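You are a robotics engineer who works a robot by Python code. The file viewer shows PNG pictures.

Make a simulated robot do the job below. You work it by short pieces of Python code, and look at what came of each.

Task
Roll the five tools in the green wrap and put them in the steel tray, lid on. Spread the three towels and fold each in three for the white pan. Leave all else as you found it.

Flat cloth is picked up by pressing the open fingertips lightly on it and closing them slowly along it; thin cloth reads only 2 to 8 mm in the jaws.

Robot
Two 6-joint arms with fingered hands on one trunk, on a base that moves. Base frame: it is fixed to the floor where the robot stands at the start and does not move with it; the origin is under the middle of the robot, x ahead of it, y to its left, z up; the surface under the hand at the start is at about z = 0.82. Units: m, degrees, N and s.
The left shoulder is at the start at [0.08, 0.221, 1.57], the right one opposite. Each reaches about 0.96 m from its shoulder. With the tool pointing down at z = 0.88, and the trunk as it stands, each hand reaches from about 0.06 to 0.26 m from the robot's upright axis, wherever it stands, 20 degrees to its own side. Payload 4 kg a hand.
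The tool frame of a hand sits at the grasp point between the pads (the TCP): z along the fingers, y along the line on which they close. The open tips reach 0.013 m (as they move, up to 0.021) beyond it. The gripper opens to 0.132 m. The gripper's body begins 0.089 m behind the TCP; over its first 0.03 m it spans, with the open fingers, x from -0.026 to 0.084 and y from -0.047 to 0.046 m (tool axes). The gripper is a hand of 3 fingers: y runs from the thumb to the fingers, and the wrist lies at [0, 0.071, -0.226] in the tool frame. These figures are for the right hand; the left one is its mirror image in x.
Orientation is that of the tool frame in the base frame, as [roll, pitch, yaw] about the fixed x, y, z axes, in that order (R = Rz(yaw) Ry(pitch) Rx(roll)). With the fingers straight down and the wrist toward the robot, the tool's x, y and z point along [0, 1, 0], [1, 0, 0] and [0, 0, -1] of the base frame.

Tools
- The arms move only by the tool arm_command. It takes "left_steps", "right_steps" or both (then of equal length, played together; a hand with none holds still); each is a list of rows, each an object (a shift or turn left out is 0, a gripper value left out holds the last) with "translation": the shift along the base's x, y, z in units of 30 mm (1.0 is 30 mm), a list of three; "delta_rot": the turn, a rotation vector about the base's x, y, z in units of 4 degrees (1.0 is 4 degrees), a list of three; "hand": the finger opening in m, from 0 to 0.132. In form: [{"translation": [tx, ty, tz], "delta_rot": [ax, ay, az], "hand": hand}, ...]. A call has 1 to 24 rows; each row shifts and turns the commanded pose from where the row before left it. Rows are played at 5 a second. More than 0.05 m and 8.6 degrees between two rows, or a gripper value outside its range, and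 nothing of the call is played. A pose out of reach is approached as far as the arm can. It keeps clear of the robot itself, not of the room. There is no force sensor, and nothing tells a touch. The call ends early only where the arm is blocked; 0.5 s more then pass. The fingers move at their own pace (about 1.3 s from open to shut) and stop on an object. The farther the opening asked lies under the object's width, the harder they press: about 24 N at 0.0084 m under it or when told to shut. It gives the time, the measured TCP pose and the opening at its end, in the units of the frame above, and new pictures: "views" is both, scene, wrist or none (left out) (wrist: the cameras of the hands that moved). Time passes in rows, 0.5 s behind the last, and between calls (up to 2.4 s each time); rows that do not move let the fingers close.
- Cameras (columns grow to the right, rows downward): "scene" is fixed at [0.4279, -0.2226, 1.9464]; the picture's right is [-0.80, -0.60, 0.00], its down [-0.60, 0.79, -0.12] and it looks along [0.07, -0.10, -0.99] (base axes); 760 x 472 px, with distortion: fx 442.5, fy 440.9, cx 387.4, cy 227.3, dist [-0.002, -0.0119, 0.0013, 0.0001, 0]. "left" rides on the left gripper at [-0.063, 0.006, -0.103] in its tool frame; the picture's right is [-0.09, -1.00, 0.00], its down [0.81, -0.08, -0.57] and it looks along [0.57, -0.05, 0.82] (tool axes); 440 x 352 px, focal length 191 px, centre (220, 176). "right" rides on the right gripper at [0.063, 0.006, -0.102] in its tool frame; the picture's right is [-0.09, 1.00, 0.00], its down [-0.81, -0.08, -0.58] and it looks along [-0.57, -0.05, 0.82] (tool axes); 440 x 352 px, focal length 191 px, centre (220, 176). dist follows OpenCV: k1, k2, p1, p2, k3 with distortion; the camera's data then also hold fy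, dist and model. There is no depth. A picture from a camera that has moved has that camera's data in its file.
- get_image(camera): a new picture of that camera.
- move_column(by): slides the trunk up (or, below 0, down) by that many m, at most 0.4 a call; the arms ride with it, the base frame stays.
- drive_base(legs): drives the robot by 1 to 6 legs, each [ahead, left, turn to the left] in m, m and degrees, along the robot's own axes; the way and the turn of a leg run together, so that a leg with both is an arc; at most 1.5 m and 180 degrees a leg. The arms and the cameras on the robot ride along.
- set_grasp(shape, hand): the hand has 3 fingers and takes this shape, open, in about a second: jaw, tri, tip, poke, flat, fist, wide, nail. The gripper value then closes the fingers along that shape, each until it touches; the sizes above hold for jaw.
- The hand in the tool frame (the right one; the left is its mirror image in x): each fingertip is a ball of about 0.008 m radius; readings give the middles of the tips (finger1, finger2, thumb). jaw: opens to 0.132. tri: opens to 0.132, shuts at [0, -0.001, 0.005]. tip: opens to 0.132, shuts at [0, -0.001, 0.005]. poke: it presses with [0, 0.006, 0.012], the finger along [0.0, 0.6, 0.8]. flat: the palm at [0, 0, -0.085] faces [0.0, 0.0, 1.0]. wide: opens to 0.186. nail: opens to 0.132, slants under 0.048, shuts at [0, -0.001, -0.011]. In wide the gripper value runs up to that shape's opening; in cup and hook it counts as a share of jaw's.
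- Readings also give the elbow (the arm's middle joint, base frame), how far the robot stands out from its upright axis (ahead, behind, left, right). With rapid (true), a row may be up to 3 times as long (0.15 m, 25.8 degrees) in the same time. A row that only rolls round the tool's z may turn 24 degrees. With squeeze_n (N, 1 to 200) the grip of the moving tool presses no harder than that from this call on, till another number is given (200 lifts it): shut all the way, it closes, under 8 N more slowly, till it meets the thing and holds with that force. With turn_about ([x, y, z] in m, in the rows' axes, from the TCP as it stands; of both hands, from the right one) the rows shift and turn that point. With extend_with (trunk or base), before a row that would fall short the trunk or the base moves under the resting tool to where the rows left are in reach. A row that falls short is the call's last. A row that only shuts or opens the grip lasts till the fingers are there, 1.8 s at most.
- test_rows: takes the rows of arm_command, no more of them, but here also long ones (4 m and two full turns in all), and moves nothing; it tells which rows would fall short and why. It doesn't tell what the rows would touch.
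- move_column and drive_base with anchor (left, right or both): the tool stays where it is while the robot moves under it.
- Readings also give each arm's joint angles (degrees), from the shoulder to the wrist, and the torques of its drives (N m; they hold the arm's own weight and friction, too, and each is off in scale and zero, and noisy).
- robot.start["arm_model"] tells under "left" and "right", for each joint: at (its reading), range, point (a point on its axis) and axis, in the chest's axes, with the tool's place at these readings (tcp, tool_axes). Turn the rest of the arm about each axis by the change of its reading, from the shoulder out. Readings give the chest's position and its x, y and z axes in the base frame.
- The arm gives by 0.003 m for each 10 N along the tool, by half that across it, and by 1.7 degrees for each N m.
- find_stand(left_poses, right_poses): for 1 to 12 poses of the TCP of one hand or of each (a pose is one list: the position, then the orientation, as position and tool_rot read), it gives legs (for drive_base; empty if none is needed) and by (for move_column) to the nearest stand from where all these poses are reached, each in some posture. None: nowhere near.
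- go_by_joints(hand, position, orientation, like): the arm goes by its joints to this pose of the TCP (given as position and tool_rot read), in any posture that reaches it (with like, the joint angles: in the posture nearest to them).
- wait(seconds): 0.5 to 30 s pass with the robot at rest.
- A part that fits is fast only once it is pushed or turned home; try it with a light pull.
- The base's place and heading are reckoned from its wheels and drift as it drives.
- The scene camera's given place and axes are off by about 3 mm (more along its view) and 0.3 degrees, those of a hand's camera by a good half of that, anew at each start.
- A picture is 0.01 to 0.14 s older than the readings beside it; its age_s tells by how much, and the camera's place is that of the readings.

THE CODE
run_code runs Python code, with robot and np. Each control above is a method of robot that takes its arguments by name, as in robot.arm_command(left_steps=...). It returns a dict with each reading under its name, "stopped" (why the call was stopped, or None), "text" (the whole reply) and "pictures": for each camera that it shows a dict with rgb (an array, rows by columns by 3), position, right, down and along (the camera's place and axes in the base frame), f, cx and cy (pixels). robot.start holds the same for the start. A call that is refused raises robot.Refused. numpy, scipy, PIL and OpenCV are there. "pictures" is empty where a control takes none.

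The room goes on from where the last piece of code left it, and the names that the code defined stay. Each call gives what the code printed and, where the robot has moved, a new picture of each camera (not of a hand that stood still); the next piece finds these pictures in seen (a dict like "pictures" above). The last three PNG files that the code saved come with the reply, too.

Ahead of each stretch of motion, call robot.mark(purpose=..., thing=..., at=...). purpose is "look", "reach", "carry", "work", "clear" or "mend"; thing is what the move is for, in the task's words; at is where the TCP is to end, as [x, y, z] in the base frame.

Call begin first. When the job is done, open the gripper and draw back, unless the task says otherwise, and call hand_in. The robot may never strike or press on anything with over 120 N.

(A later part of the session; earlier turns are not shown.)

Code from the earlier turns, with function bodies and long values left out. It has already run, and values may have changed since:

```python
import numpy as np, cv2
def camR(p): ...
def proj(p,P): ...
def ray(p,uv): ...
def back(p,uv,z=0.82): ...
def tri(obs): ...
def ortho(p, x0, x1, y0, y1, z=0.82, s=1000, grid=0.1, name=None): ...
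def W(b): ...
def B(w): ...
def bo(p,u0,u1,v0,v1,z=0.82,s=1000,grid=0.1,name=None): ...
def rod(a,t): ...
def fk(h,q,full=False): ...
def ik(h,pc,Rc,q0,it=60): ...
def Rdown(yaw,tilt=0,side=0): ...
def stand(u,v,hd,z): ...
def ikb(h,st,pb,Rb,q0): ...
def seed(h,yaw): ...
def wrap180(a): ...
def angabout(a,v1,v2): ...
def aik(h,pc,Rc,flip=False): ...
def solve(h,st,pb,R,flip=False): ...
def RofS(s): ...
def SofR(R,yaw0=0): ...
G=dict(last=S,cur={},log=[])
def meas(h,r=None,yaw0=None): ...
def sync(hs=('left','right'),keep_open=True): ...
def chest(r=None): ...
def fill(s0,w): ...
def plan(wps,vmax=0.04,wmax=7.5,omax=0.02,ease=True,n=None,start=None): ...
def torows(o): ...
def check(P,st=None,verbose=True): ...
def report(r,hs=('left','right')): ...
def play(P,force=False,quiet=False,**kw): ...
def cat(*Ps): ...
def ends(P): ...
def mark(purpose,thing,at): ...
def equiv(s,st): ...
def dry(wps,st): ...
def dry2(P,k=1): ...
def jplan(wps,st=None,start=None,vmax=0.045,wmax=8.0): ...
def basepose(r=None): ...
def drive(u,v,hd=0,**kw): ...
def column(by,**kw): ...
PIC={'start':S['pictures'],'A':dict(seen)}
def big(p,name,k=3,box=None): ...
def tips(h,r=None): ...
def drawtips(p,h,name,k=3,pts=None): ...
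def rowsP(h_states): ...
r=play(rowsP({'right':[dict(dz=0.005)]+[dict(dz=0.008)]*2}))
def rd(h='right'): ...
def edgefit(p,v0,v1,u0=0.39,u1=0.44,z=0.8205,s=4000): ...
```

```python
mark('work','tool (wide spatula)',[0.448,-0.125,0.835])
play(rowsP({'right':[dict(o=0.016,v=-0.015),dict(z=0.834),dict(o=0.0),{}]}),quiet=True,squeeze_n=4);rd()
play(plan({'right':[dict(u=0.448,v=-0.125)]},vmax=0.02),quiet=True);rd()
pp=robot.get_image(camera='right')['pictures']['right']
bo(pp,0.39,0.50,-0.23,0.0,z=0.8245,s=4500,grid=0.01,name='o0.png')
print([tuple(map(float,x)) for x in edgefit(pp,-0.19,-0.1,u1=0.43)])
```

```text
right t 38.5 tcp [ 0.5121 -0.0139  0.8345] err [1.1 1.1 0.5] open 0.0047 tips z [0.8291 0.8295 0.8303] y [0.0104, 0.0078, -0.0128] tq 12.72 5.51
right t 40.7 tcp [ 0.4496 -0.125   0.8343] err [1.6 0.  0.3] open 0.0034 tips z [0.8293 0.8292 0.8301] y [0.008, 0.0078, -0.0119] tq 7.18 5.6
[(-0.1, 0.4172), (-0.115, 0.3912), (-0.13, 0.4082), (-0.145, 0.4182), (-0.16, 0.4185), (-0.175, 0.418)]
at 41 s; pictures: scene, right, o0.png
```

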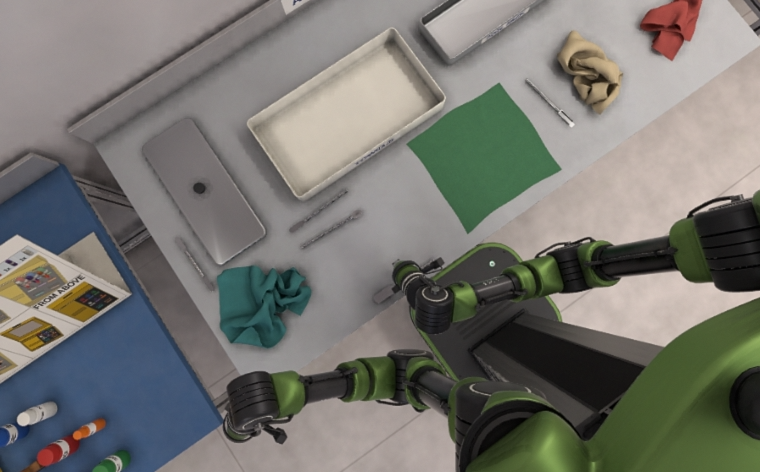

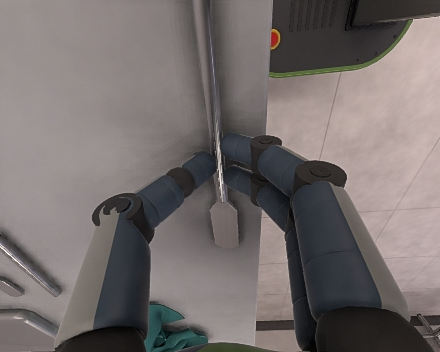

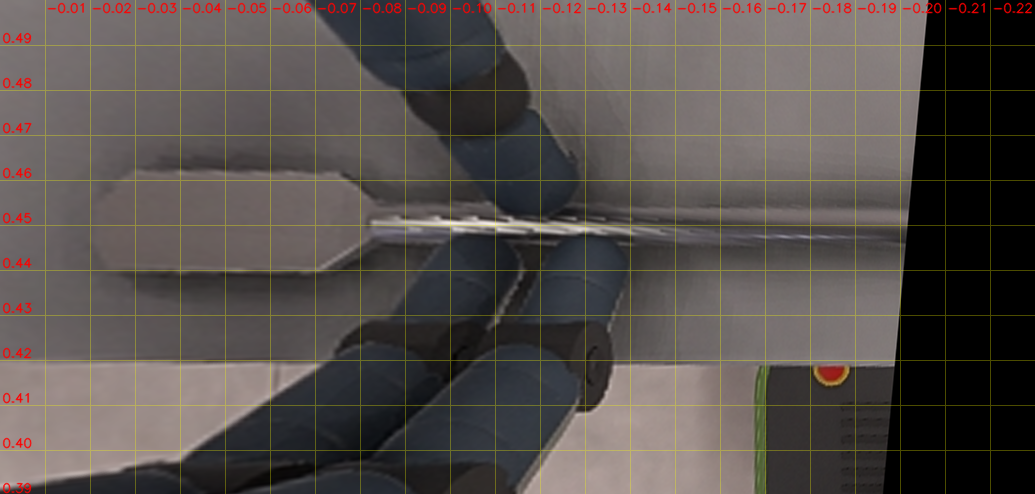

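```python
G['cur']['right'][0]+=0.0014
def viapoint(pt,ptool,yaw,tilt,side=0,o=0.0):
    R=Rdown(yaw,tilt,side) if side==0 else RofS([0,0,0,yaw,tilt,side])
    R=RofS([0,0,0,yaw,tilt,side])
    return list(np.array(pt)-R@np.array(ptool))+[yaw,tilt,side,o]
print(RofS([0,0,0,180,20,0])[:,2])
def edge_rows(ue,v,zt=0.829):
    rows=[]
    for du,tl,dz in ((0.0197,4,0),(0.0177,11,-0.0005),(0.0162,18,-0.001),(0.0152,23,-0.001)):
        rows.append(viapoint([ue+du,v,zt+dz],[0,-0.0145,0.0043],180,tl,0,0.011))
    return rows
UE=0.4183
mark('work','tool (wide spatula)',[0.419,-0.125,0.827])
P=rowsP({'right':[dict(u=0.438),dict(u=0.4285)]+edge_rows(UE,-0.125)})
print(np.round(P['right'],4));print(dry2(P))
play(P,quiet=True);rd();print(np.round(tips('right'),4))
pp=robot.get_image(camera='right')['pictures']['right']
big(pp,'r0.png',6,(130,90,320,260))
```

```text
[ 0.34202014 -0.         -0.93969262]
[[  0.4494  -0.125    0.834  180.       0.       0.       0.    ]
 [  0.438   -0.125    0.834  180.       0.       0.       0.    ]
 [  0.4285  -0.125    0.834  180.       0.       0.       0.    ]
 [  0.4232  -0.125    0.8323 180.       4.       0.       0.011 ]
 [  0.4209  -0.125    0.83   180.      11.       0.       0.011 ]
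 [  0.4194  -0.125    0.8276 180.      18.       0.       0.011 ]
 [  0.4185  -0.125    0.8263 180.      23.       0.       0.011 ]]
every row is in reach
right t 42.5 tcp [ 0.4177 -0.1251  0.8312] err [-0.7 -0.1  4.9] open 0.0113 tips z [0.827  0.8266 0.8337] y [0.0062, 0.0064, -0.0156] tq 3.84 1.85
[[ 0.4128 -0.1376  0.827 ]
 [ 0.4128 -0.1128  0.8266]
 [ 0.4337 -0.1253  0.8337]]
at 43 s; pictures: scene, right, r0.png
```

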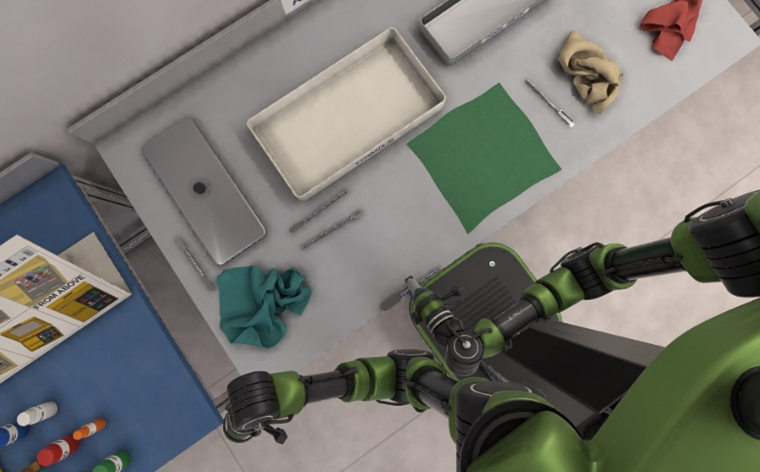

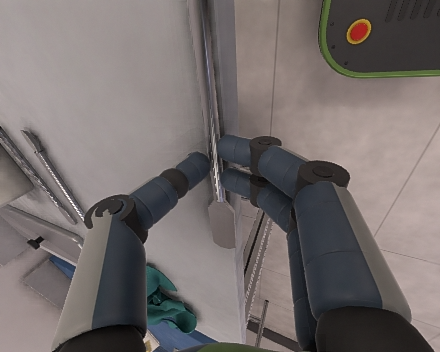

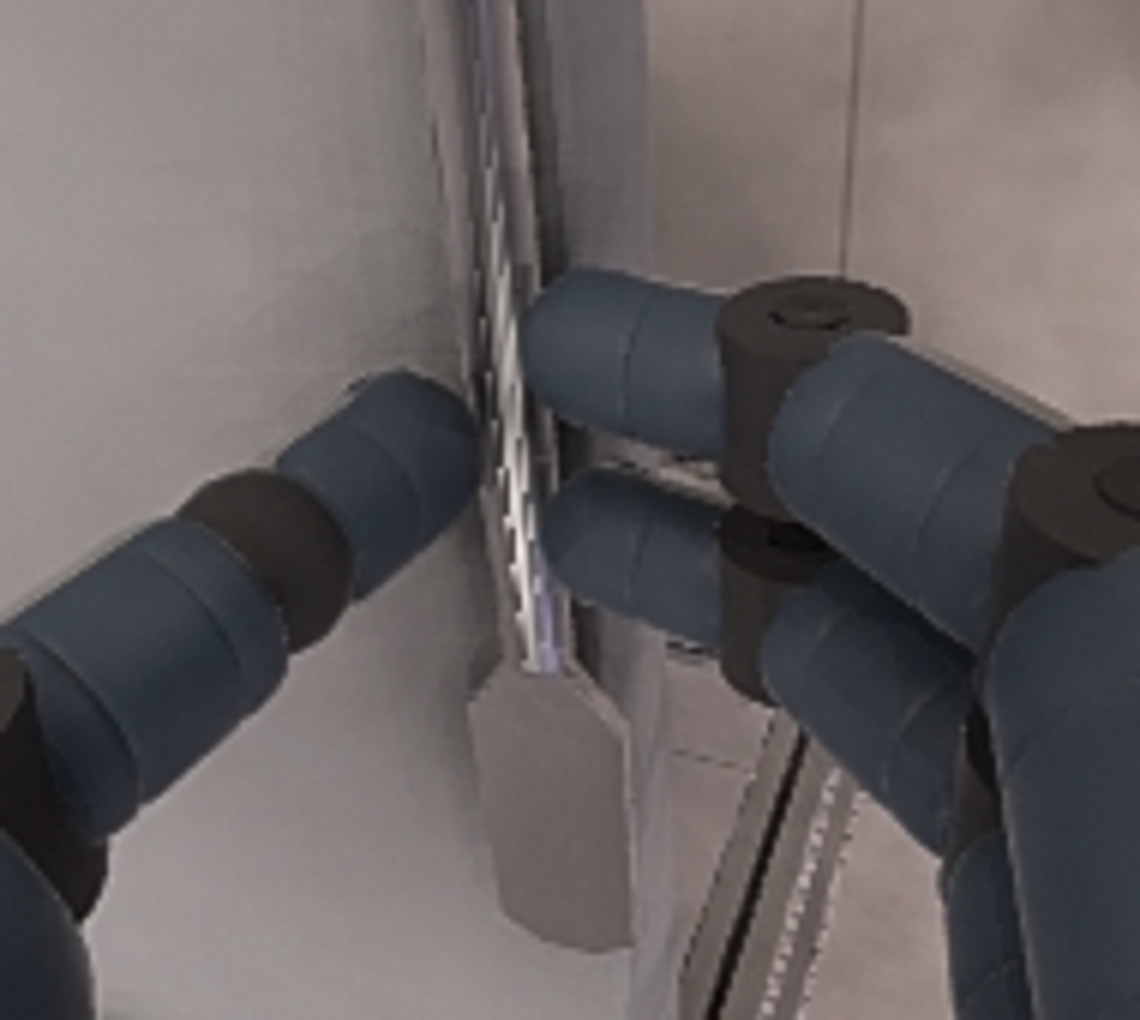

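```python
mark('reach','tool (wide spatula)',[0.4185,-0.125,0.8265])
play(rowsP({'right':[dict(z=0.8335),{}]}),quiet=True,squeeze_n=15);rd();print(np.round(tips('right'),4))
if G['last']['right_fingertips'][0][1]>0.011:
    play(rowsP({'right':[dict(z=0.83),dict(z=0.8268)]}),quiet=True);rd();print(np.round(tips('right'),4))
pp=robot.get_image(camera='right')['pictures']['right']
big(pp,'r0.png',6,(130,90,320,260))
```

```text
right t 44.2 tcp [ 0.4173 -0.1252  0.8332] err [-1.1 -0.2 -0.3] open 0.0124 tips z [0.8228 0.8229 0.8356] y [0.0134, 0.0143, -0.0156] tq 8.09 6.66
[[ 0.4072 -0.1369  0.8228]
 [ 0.4062 -0.1141  0.8229]
 [ 0.4333 -0.1254  0.8356]]
right t 44.9 tcp [ 0.4195 -0.1236  0.8269] err [1.  1.4 0.1] open 0.0124 tips z [0.8165 0.8166 0.8293] y [0.0134, 0.0143, -0.0156] tq 8.74 6.9
[[ 0.4093 -0.1353  0.8165]
 [ 0.4083 -0.1125  0.8166]
 [ 0.4354 -0.1238  0.8293]]
at 45 s; pictures: scene, right, r0.png
```

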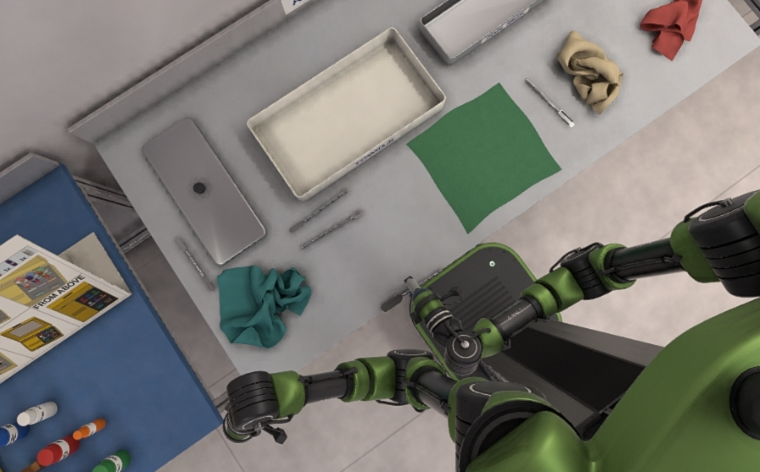

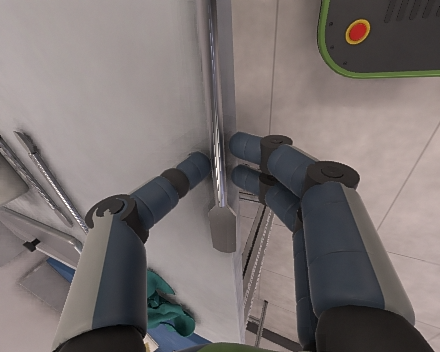

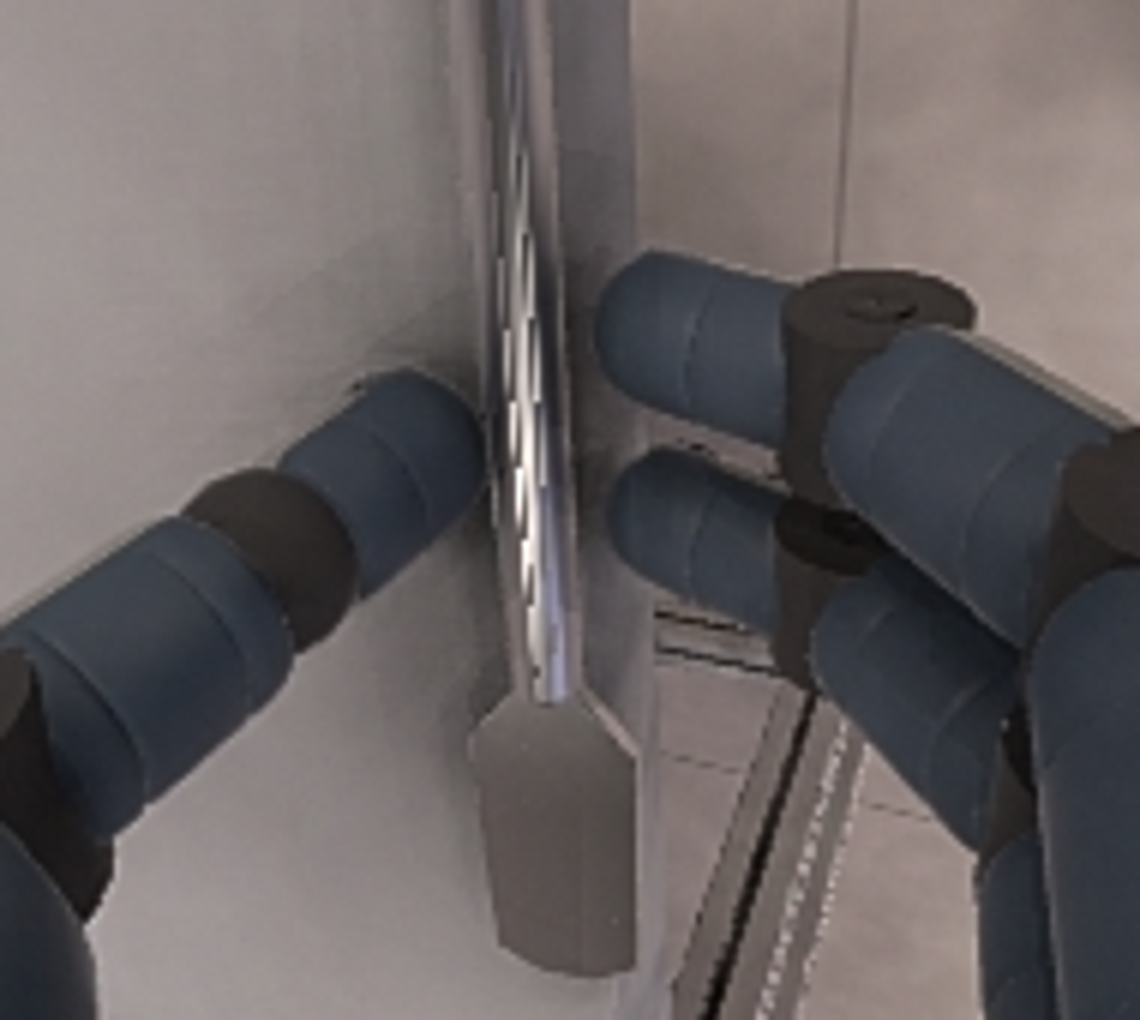

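```python
play(rowsP({'right':[dict(tilt=20,z=0.8275),dict(o=0.0),{}]}),quiet=True,squeeze_n=12);rd();print(np.round(tips('right'),4))
mark('carry','tool (wide spatula)',[0.535,-0.48,0.835])
play(rowsP({'right':[dict(dz=0.006),dict(dz=0.008,du=0.003),dict(dz=0.006,du=0.015),dict(dz=0.004,du=0.02)]}),quiet=True);rd()
pp=robot.get_image(camera='right')['pictures']['right']
big(pp,'r0.png',6,(130,90,320,260))
```

```text
right t 46.0 tcp [ 0.4169 -0.1248  0.8289] err [-1.6  0.2  1.4] open 0.0058 tips z [0.8201 0.8212 0.8287] y [0.0091, 0.0078, -0.0121] tq 6.89 6.08
[[ 0.4105 -0.1371  0.8201]
 [ 0.4114 -0.1121  0.8212]
 [ 0.4299 -0.1249  0.8287]]
right t 47.4 tcp [ 0.4559 -0.1245  0.851 ] err [-0.6  0.5 -0.5] open 0.0058 tips z [0.8423 0.8433 0.8508] y [0.0091, 0.0078, -0.0121] tq 9.35 7.28
at 47 s; pictures: scene, right, r0.png
```

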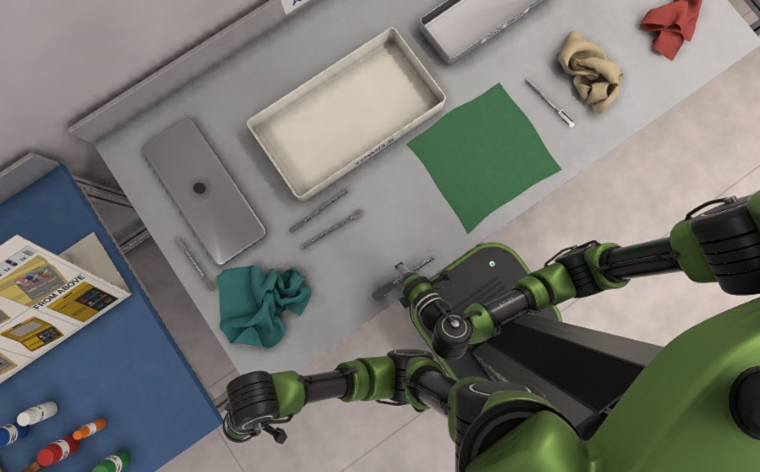

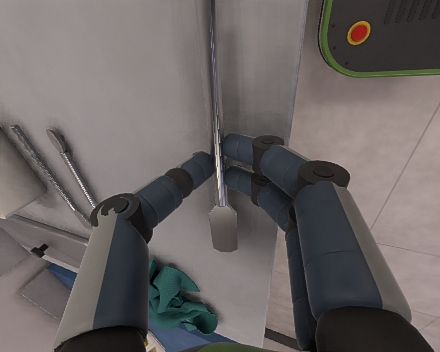

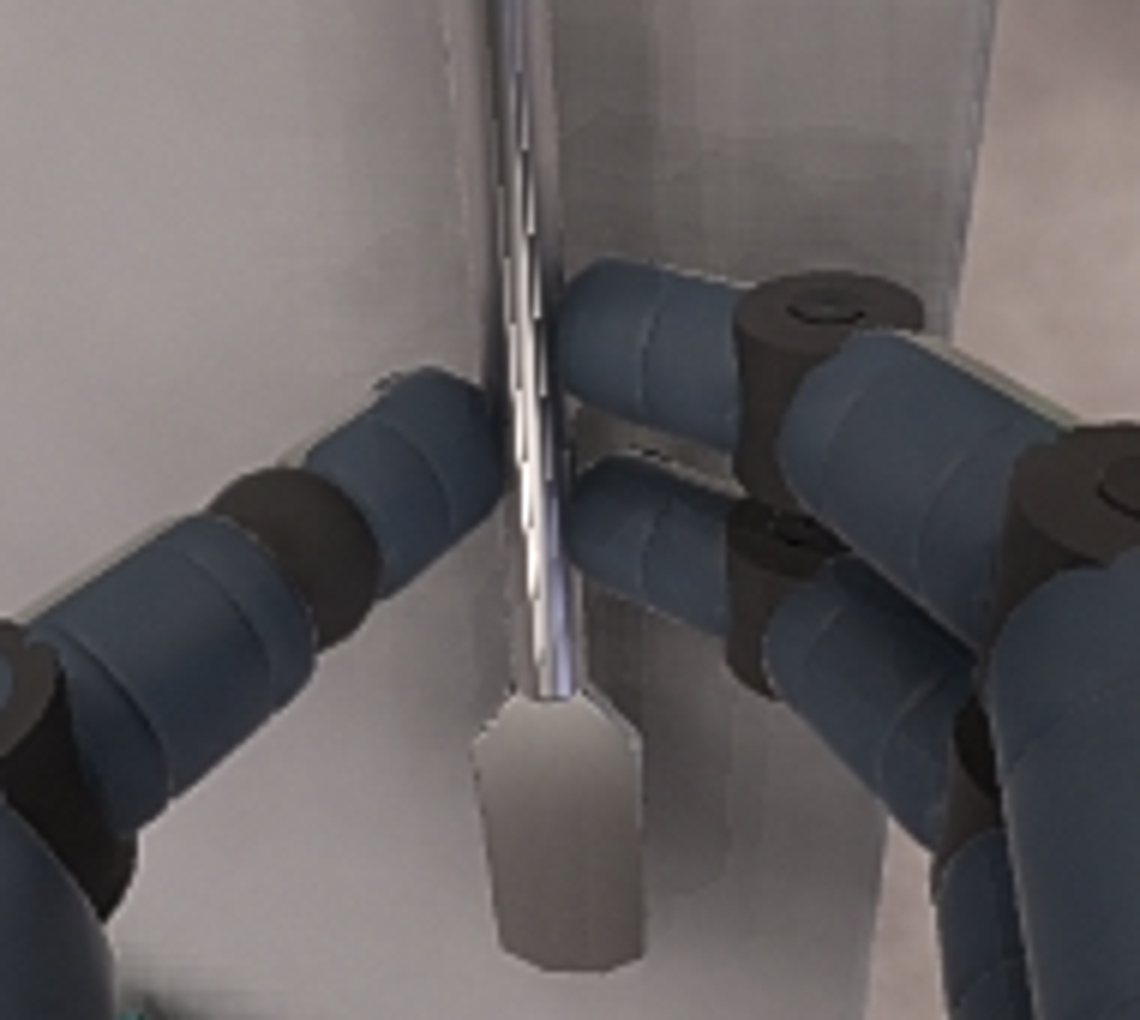

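```python
mark('carry','tool (wide spatula)',[0.577,-0.482,0.839])
P=plan({'right':[dict(u=0.53,v=-0.26,z=0.868,tilt=18),dict(u=0.575,v=-0.45,z=0.862,tilt=16),dict(u=0.577,v=-0.482,z=0.840,tilt=15)]},vmax=[0.04,0.04,0.02])
play(P);rd()
mark('clear','tool (wide spatula)',[0.577,-0.47,0.88])
play(rowsP({'right':[dict(o=0.016),dict(dz=0.012),dict(dz=0.025,dv=0.008)]}),quiet=True);rd()
```

```text
right rows 12 margin 6 at 12 max joint step 9 end q [-11, -22, 130, -12, -54, -166]
right [0.5768, -0.4812, 0.84] [179.9, 15.2, 0.0] open 0.0058 err mm [-0.2, 0.8, 0.0] [-0.1, 0.2, 0.0]
t 50.2 chest [0.147, -0.311, 1.33] stopped: None
right t 50.2 tcp [ 0.5768 -0.4812  0.84  ] err [-0.2  0.8  0. ] open 0.0058 tips z [0.8318 0.8325 0.8386] y [0.0091, 0.0089, -0.0121] tq 1.47 8.05
right t 52.1 tcp [ 0.5771 -0.4733  0.8767] err [ 0.1  0.7 -0.3] open 0.0153 tips z [0.8671 0.8678 0.877 ] y [0.0157, 0.0156, -0.0173] tq 2.8 7.48
at 52 s; pictures: scene, right
```

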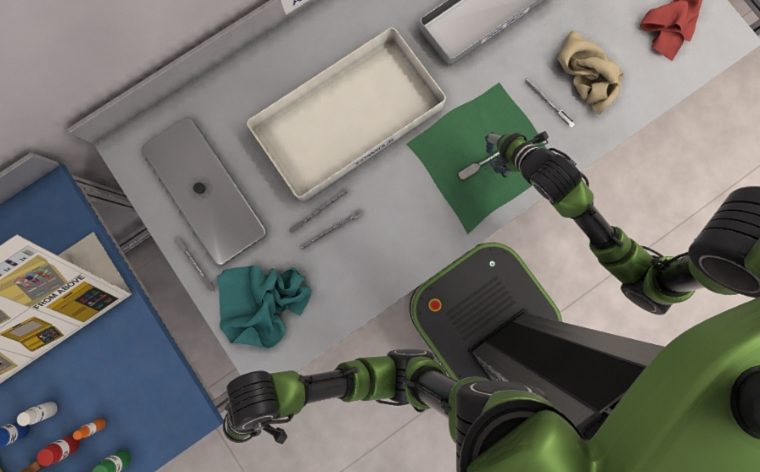

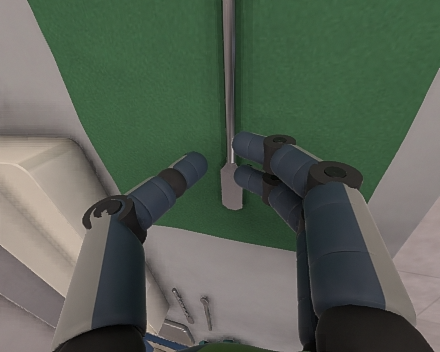

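```python
mark('reach','tool (spoon)',[0.663,-0.033,0.834])
P=plan({'right':[dict(u=0.62,v=-0.25,z=0.895,tilt=8,o=0.024),dict(u=0.662,v=-0.045,z=0.875,tilt=0,yaw=176.5)]},vmax=0.045)
play(P)
pp=robot.get_image(camera='right')['pictures']['right'];PIC['T2']=pp
bo(pp,0.62,0.79,-0.15,0.08,z=0.8245,s=4500,grid=0.01,name='o0.png')
```

```text
right rows 11 margin 6 at 0 max joint step 13 end q [-53, 40, 62, -33, -79, -124]
right [0.6627, -0.044, 0.8755] [176.5, 0.1, 0.3] open 0.0222 err mm [0.7, 1.0, 0.5] [-0.0, 0.1, 0.3]
t 55.1 chest [0.149, -0.309, 1.33] stopped: None
at 56 s; pictures: scene, right, o0.png
```

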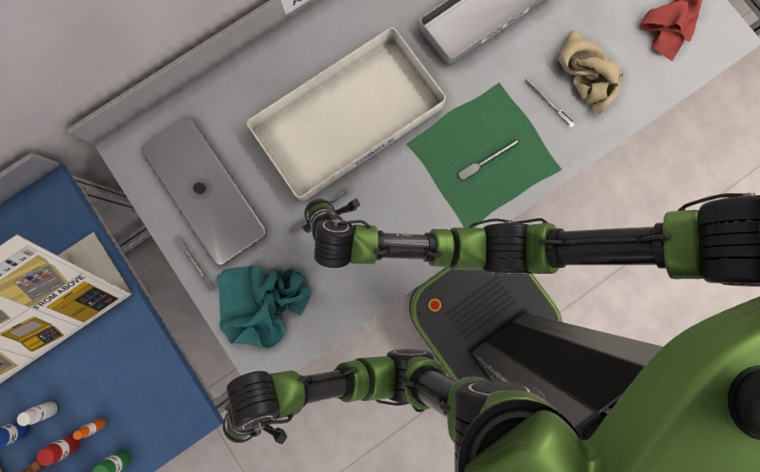

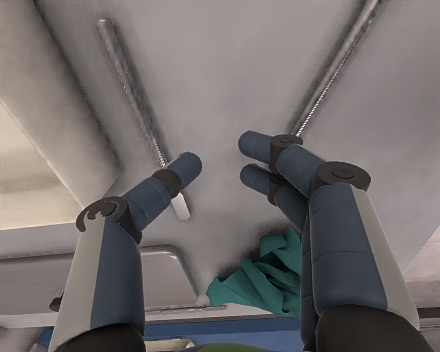

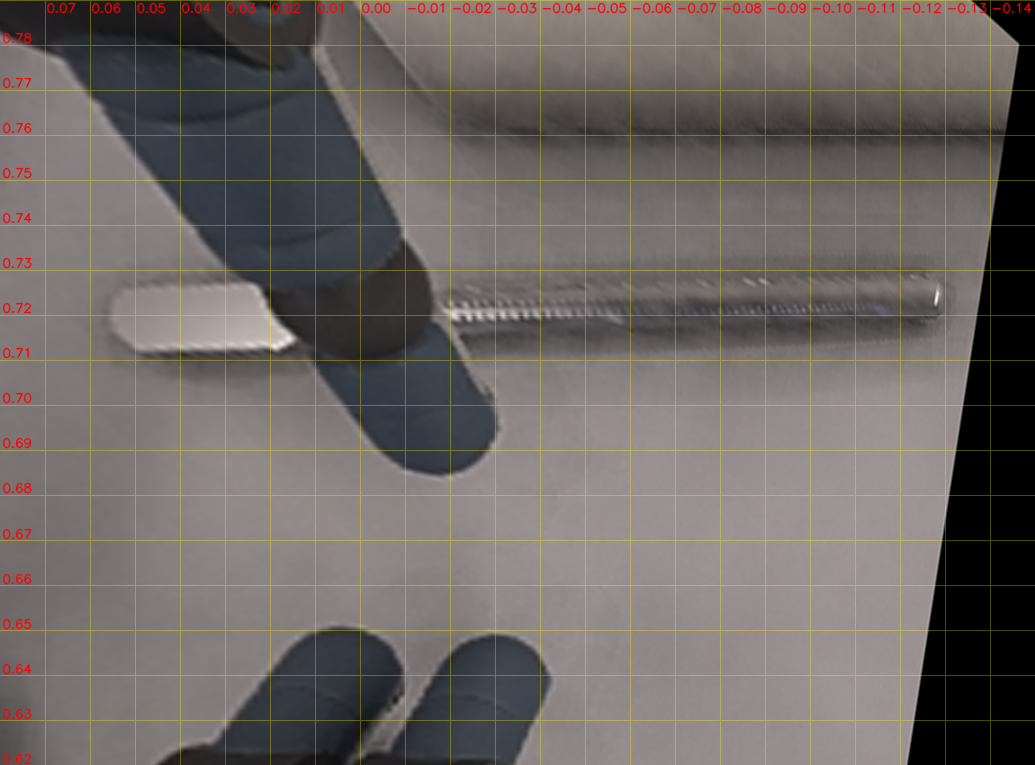

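```python
bo(pp,0.50,0.79,-0.2,0.12,z=0.8245,s=3200,grid=0.02,name='o0.png')
ps=robot.get_image(camera='scene')['pictures']['scene']
bo(ps,0.42,0.85,-0.7,0.15,z=0.8245,s=1600,grid=0.05,name='o1.png')
big(pp,'r0.png')
```

```text
at 56 s; pictures: o0.png, o1.png, r0.png
```

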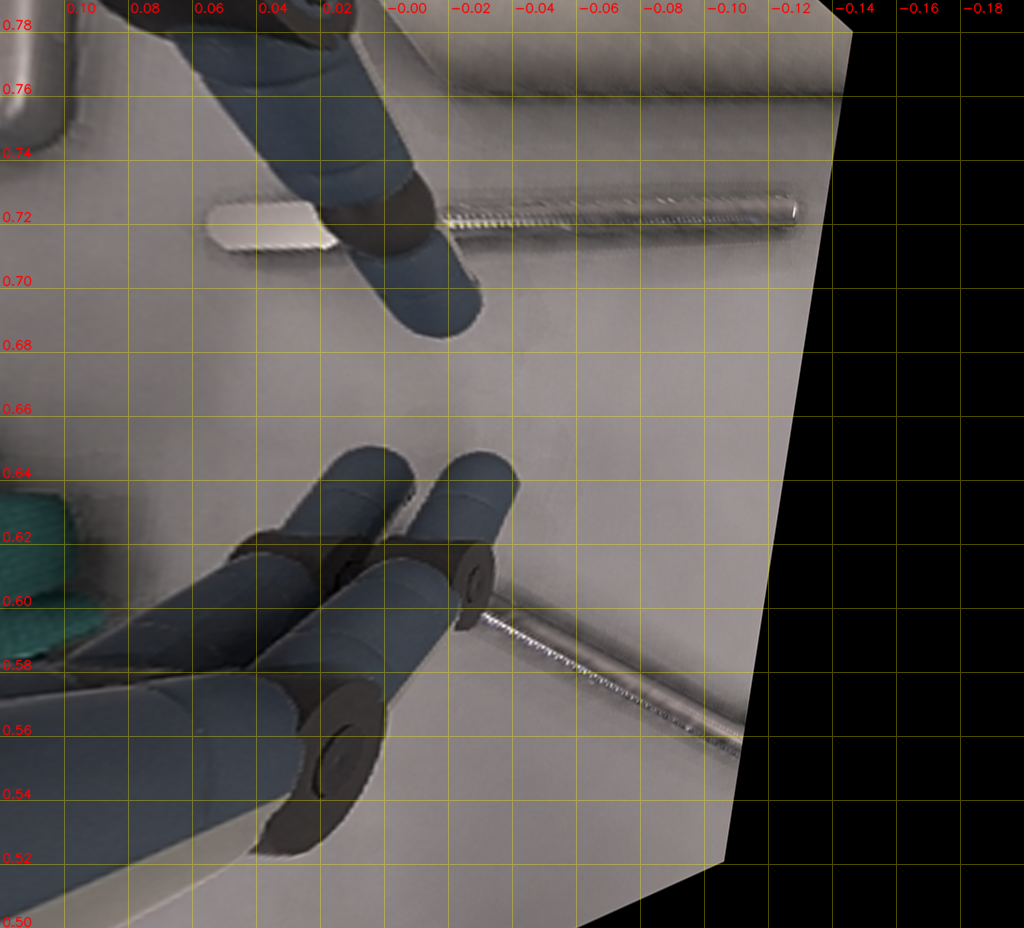

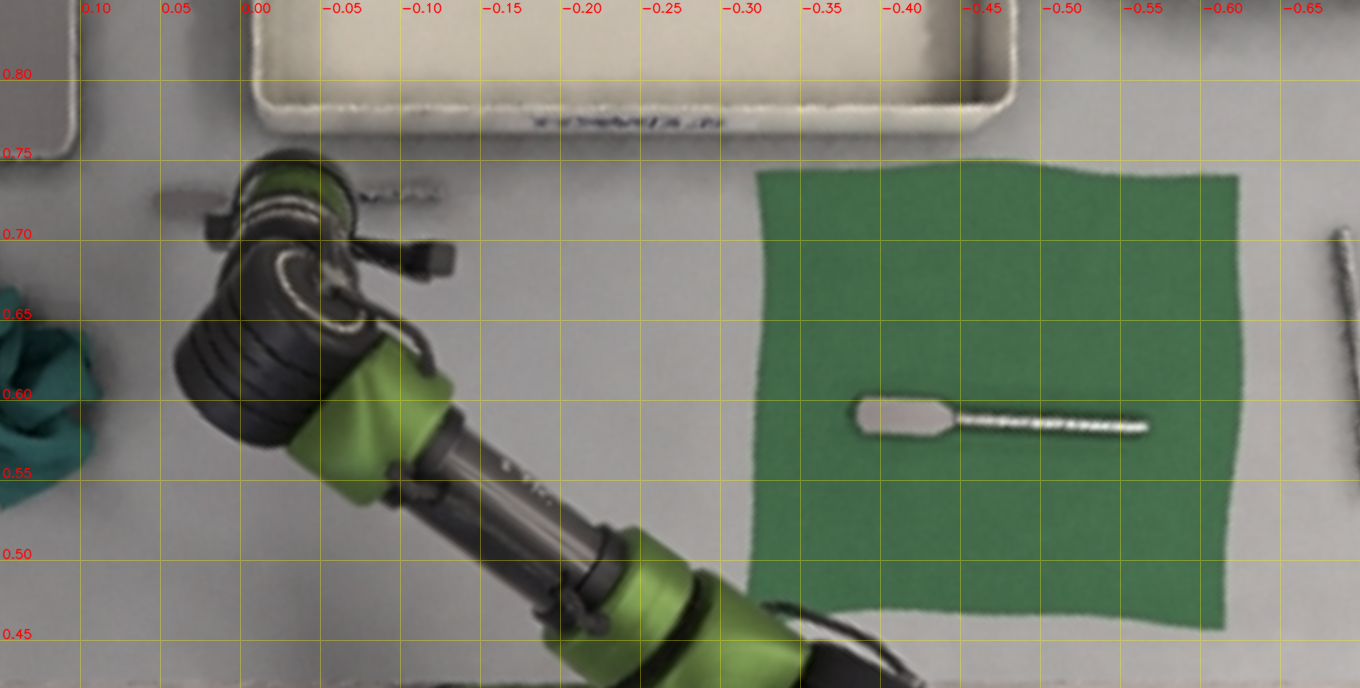

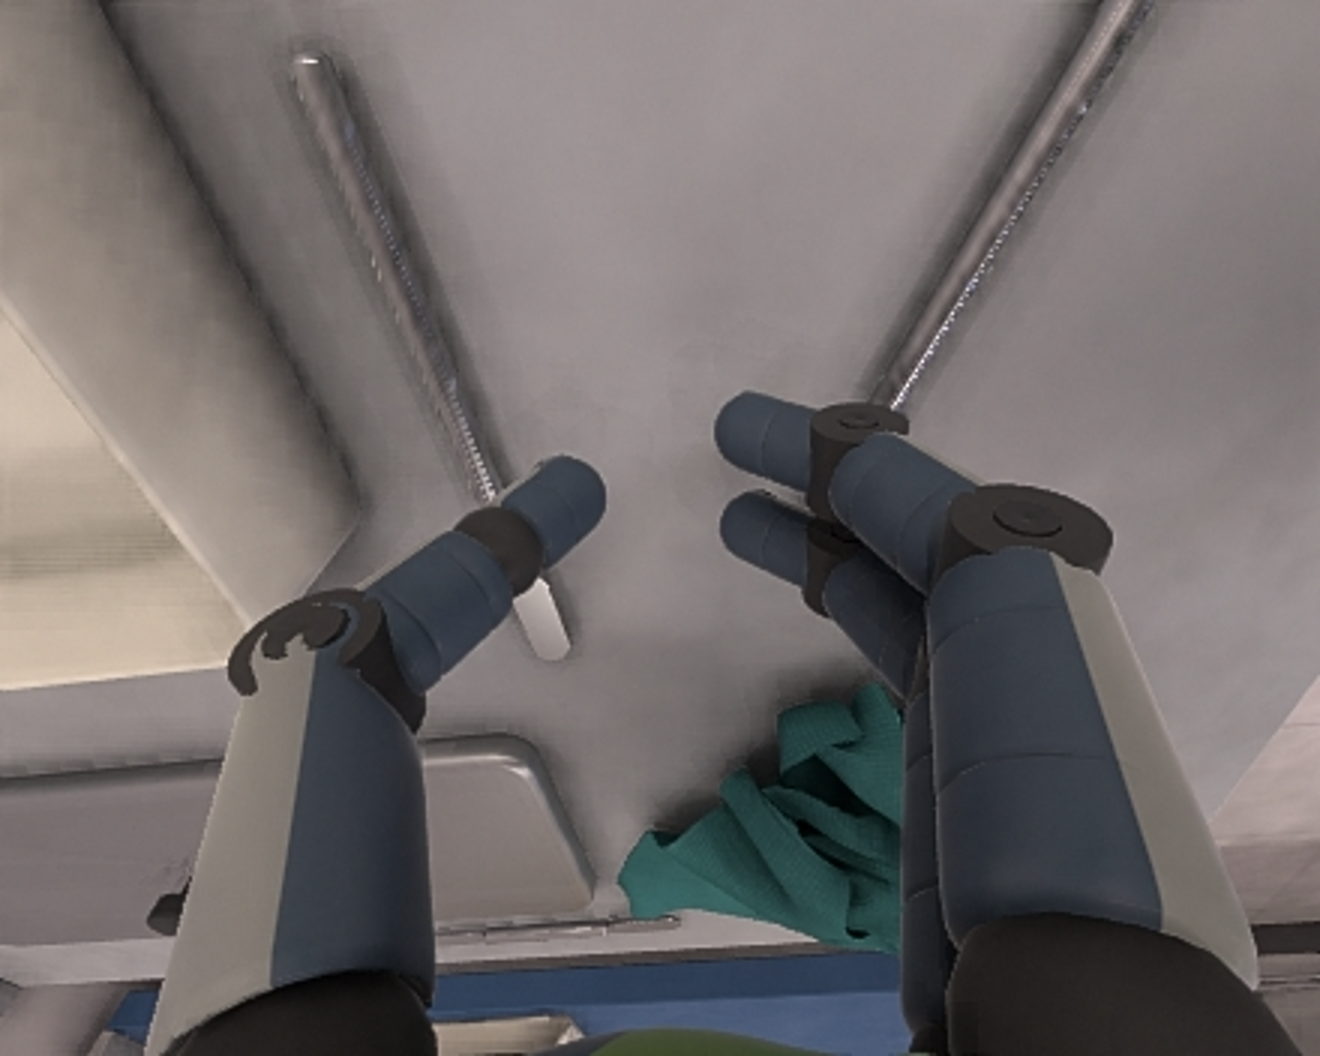

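```python
r1=robot.get_image(camera='right'); p3=r1['pictures']['right']; print(r1['text'][:200])
bo(p3,0.50,0.79,-0.2,0.12,z=0.8245,s=3200,grid=0.02,name='o0.png')
pl=robot.get_image(camera='left')['pictures']['left'];big(pl,'l0.png')
```

```text
taken
at 56 s; pictures: o0.png, l0.png
```

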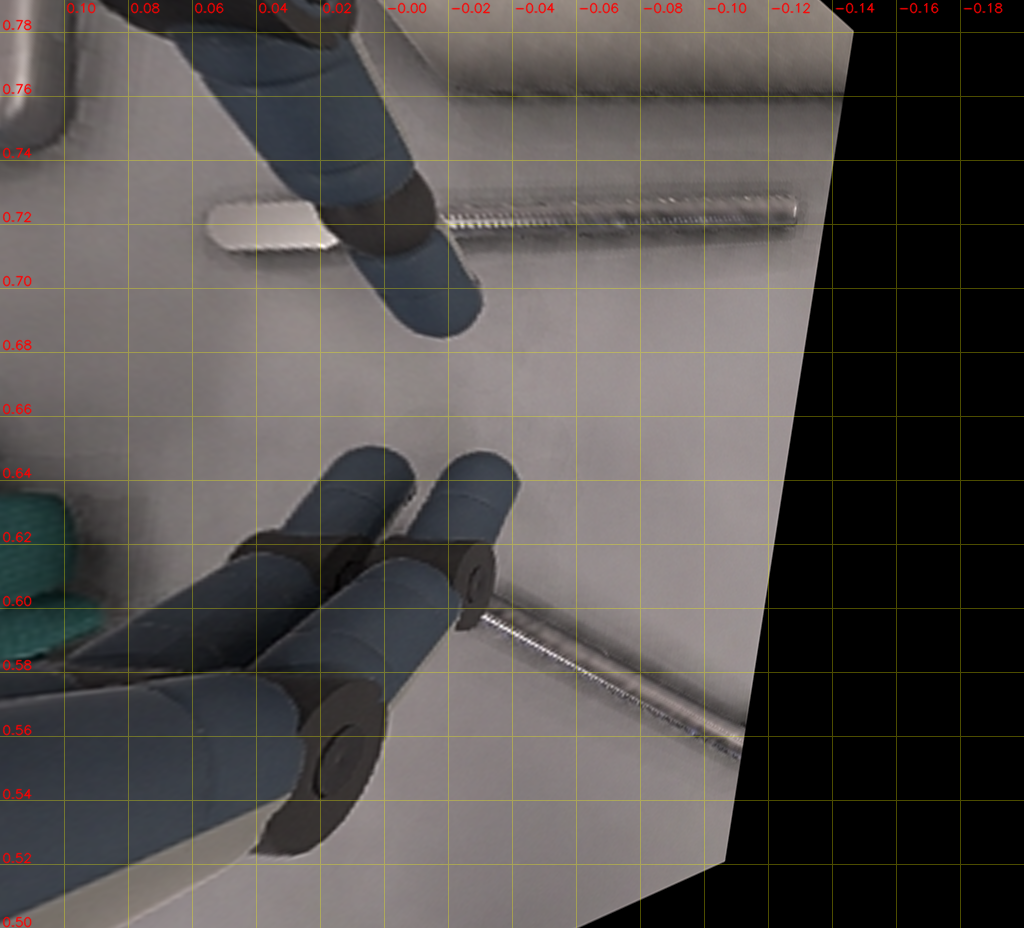

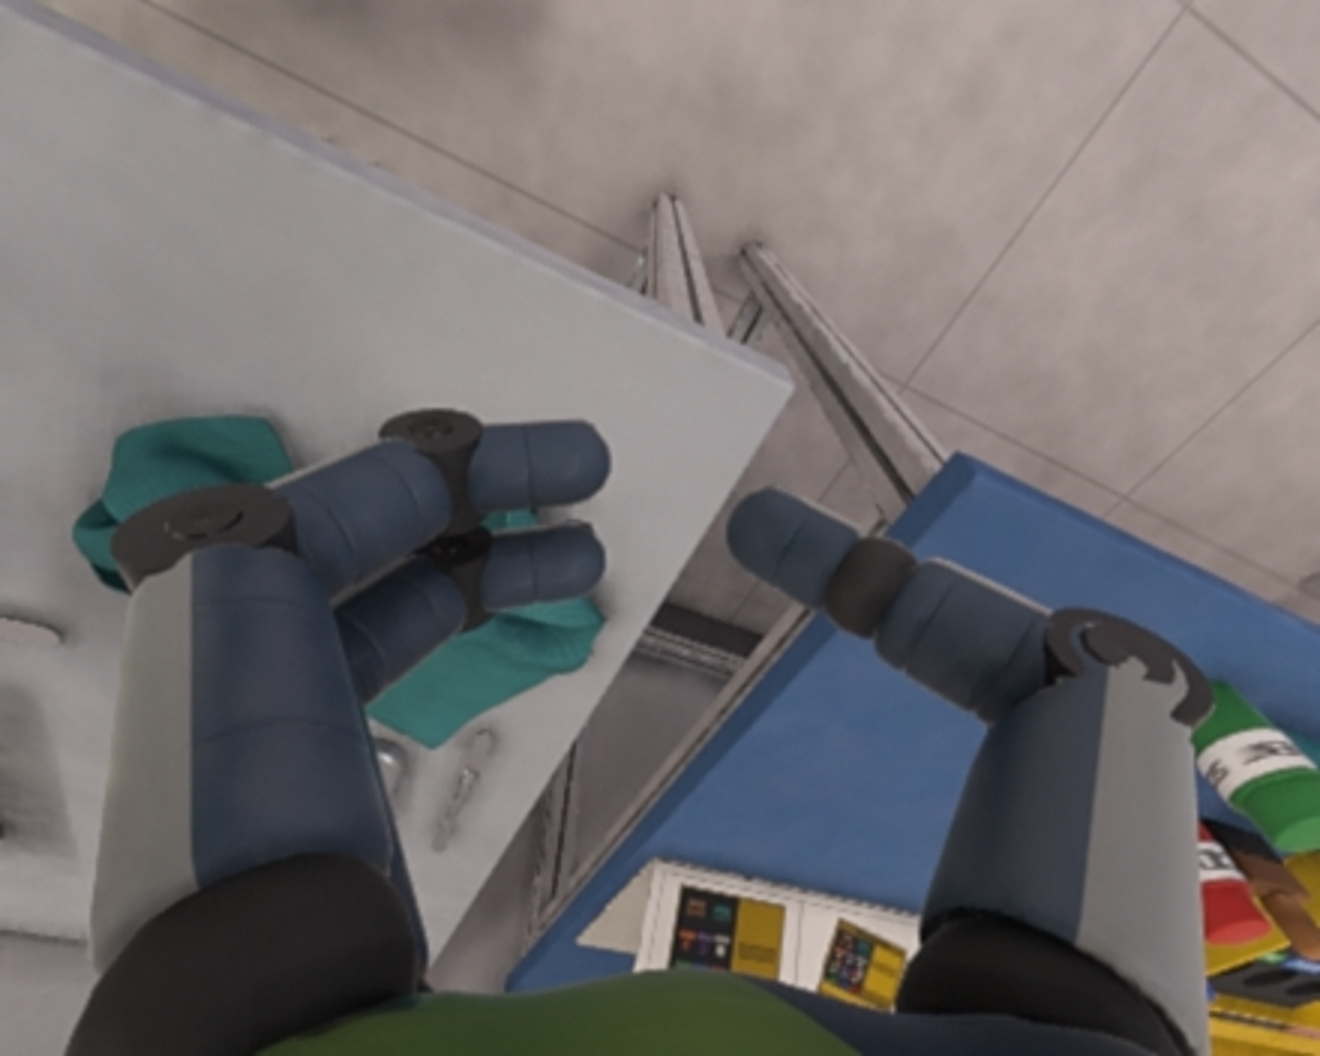

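```python
print(B(back(pl,(20.5,212),0.8245)))
bo(pl,0.42,0.92,-0.1,0.45,z=0.8245,s=2000,grid=0.02,name='o0.png')
big(ps,'s0.png',5,(270,170,470,330))
```

```text
[0.71673524 0.04979481 0.8245    ]
at 56 s; pictures: o0.png, s0.png
```

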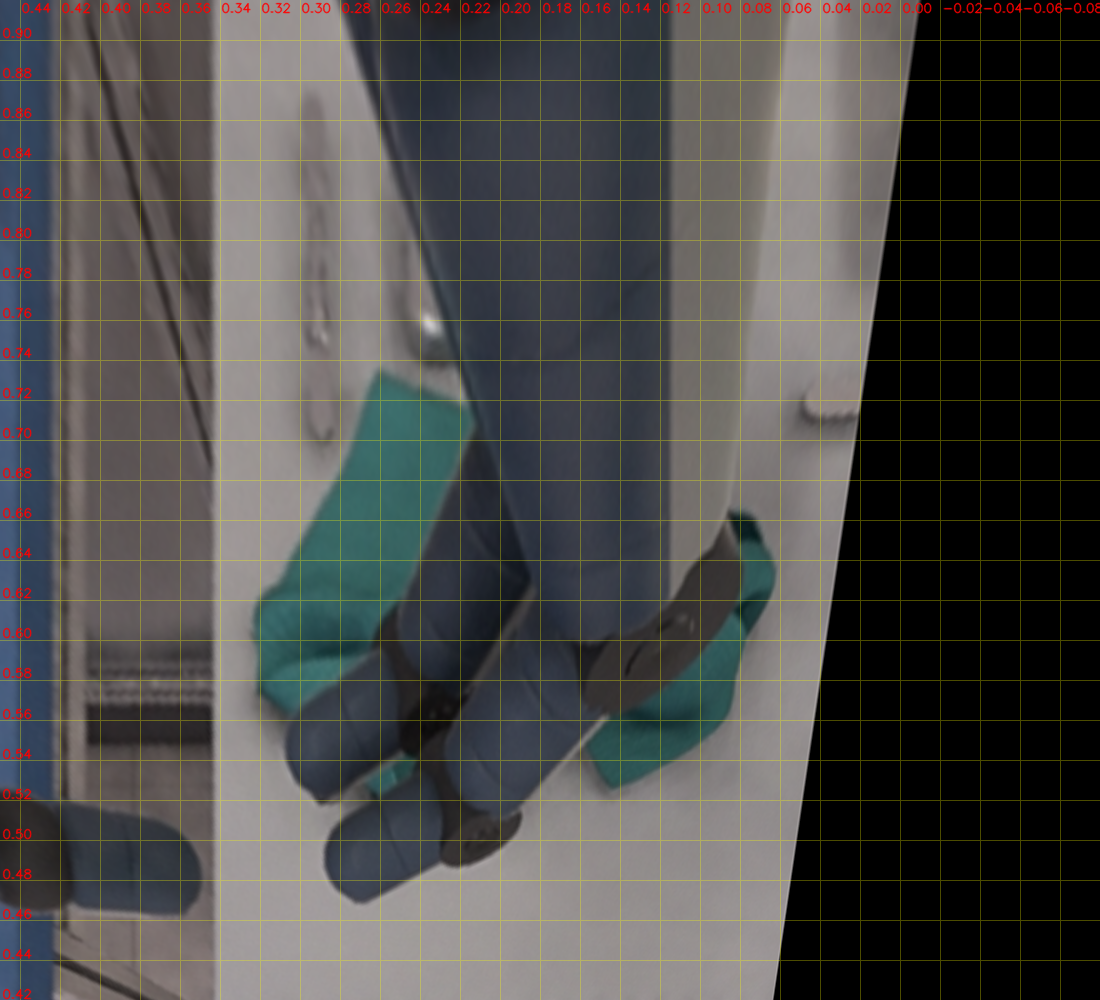

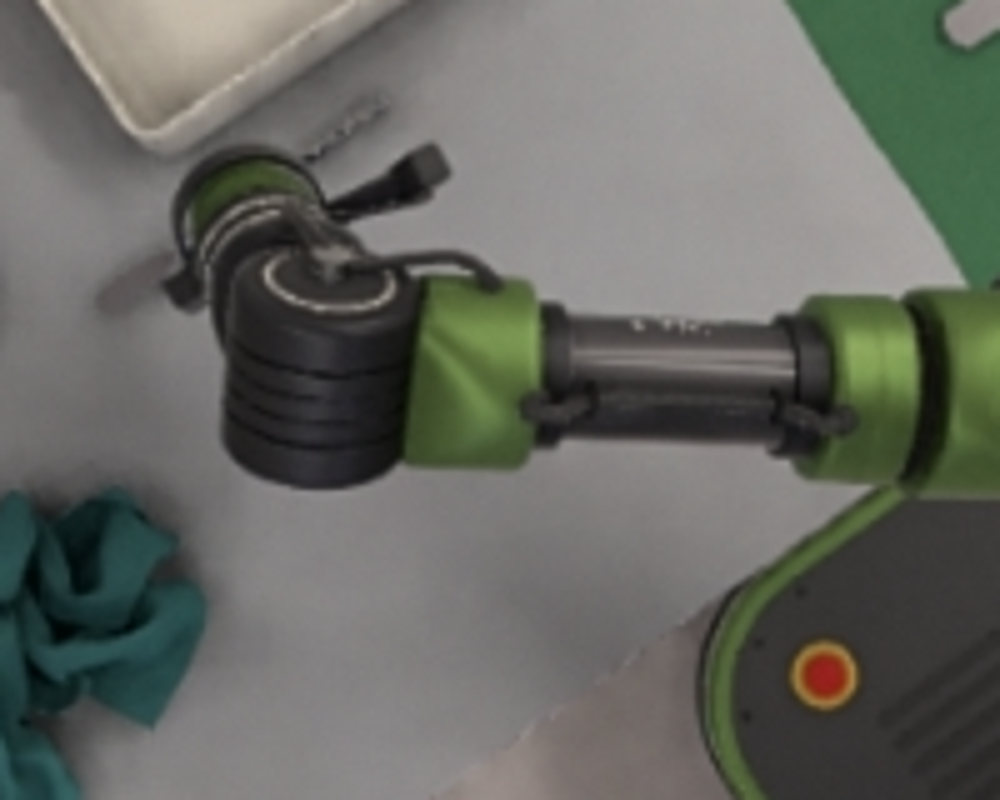

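```python
mark('reach','tool (spoon)',[0.567,-0.094,0.834])
play(plan({'right':[dict(u=0.566,v=-0.096,z=0.868,yaw=152.5,o=0.024)]}))
pp=robot.get_image(camera='right')['pictures']['right'];PIC['T2']=pp
bo(pp,0.48,0.66,-0.22,0.04,z=0.8245,s=4500,grid=0.01,name='o0.png')
```

```text
right rows 5 margin 12 at 5 max joint step 6 end q [-59, 27, 82, -41, -103, -105]
right [0.5662, -0.0965, 0.8671] [152.3, 0.3, 0.2] open 0.0222 err mm [0.2, -0.5, -0.9] [-0.2, 0.3, 0.2]
t 57.8 chest [0.148, -0.309, 1.33] stopped: None
at 58 s; pictures: scene, right, o0.png
```

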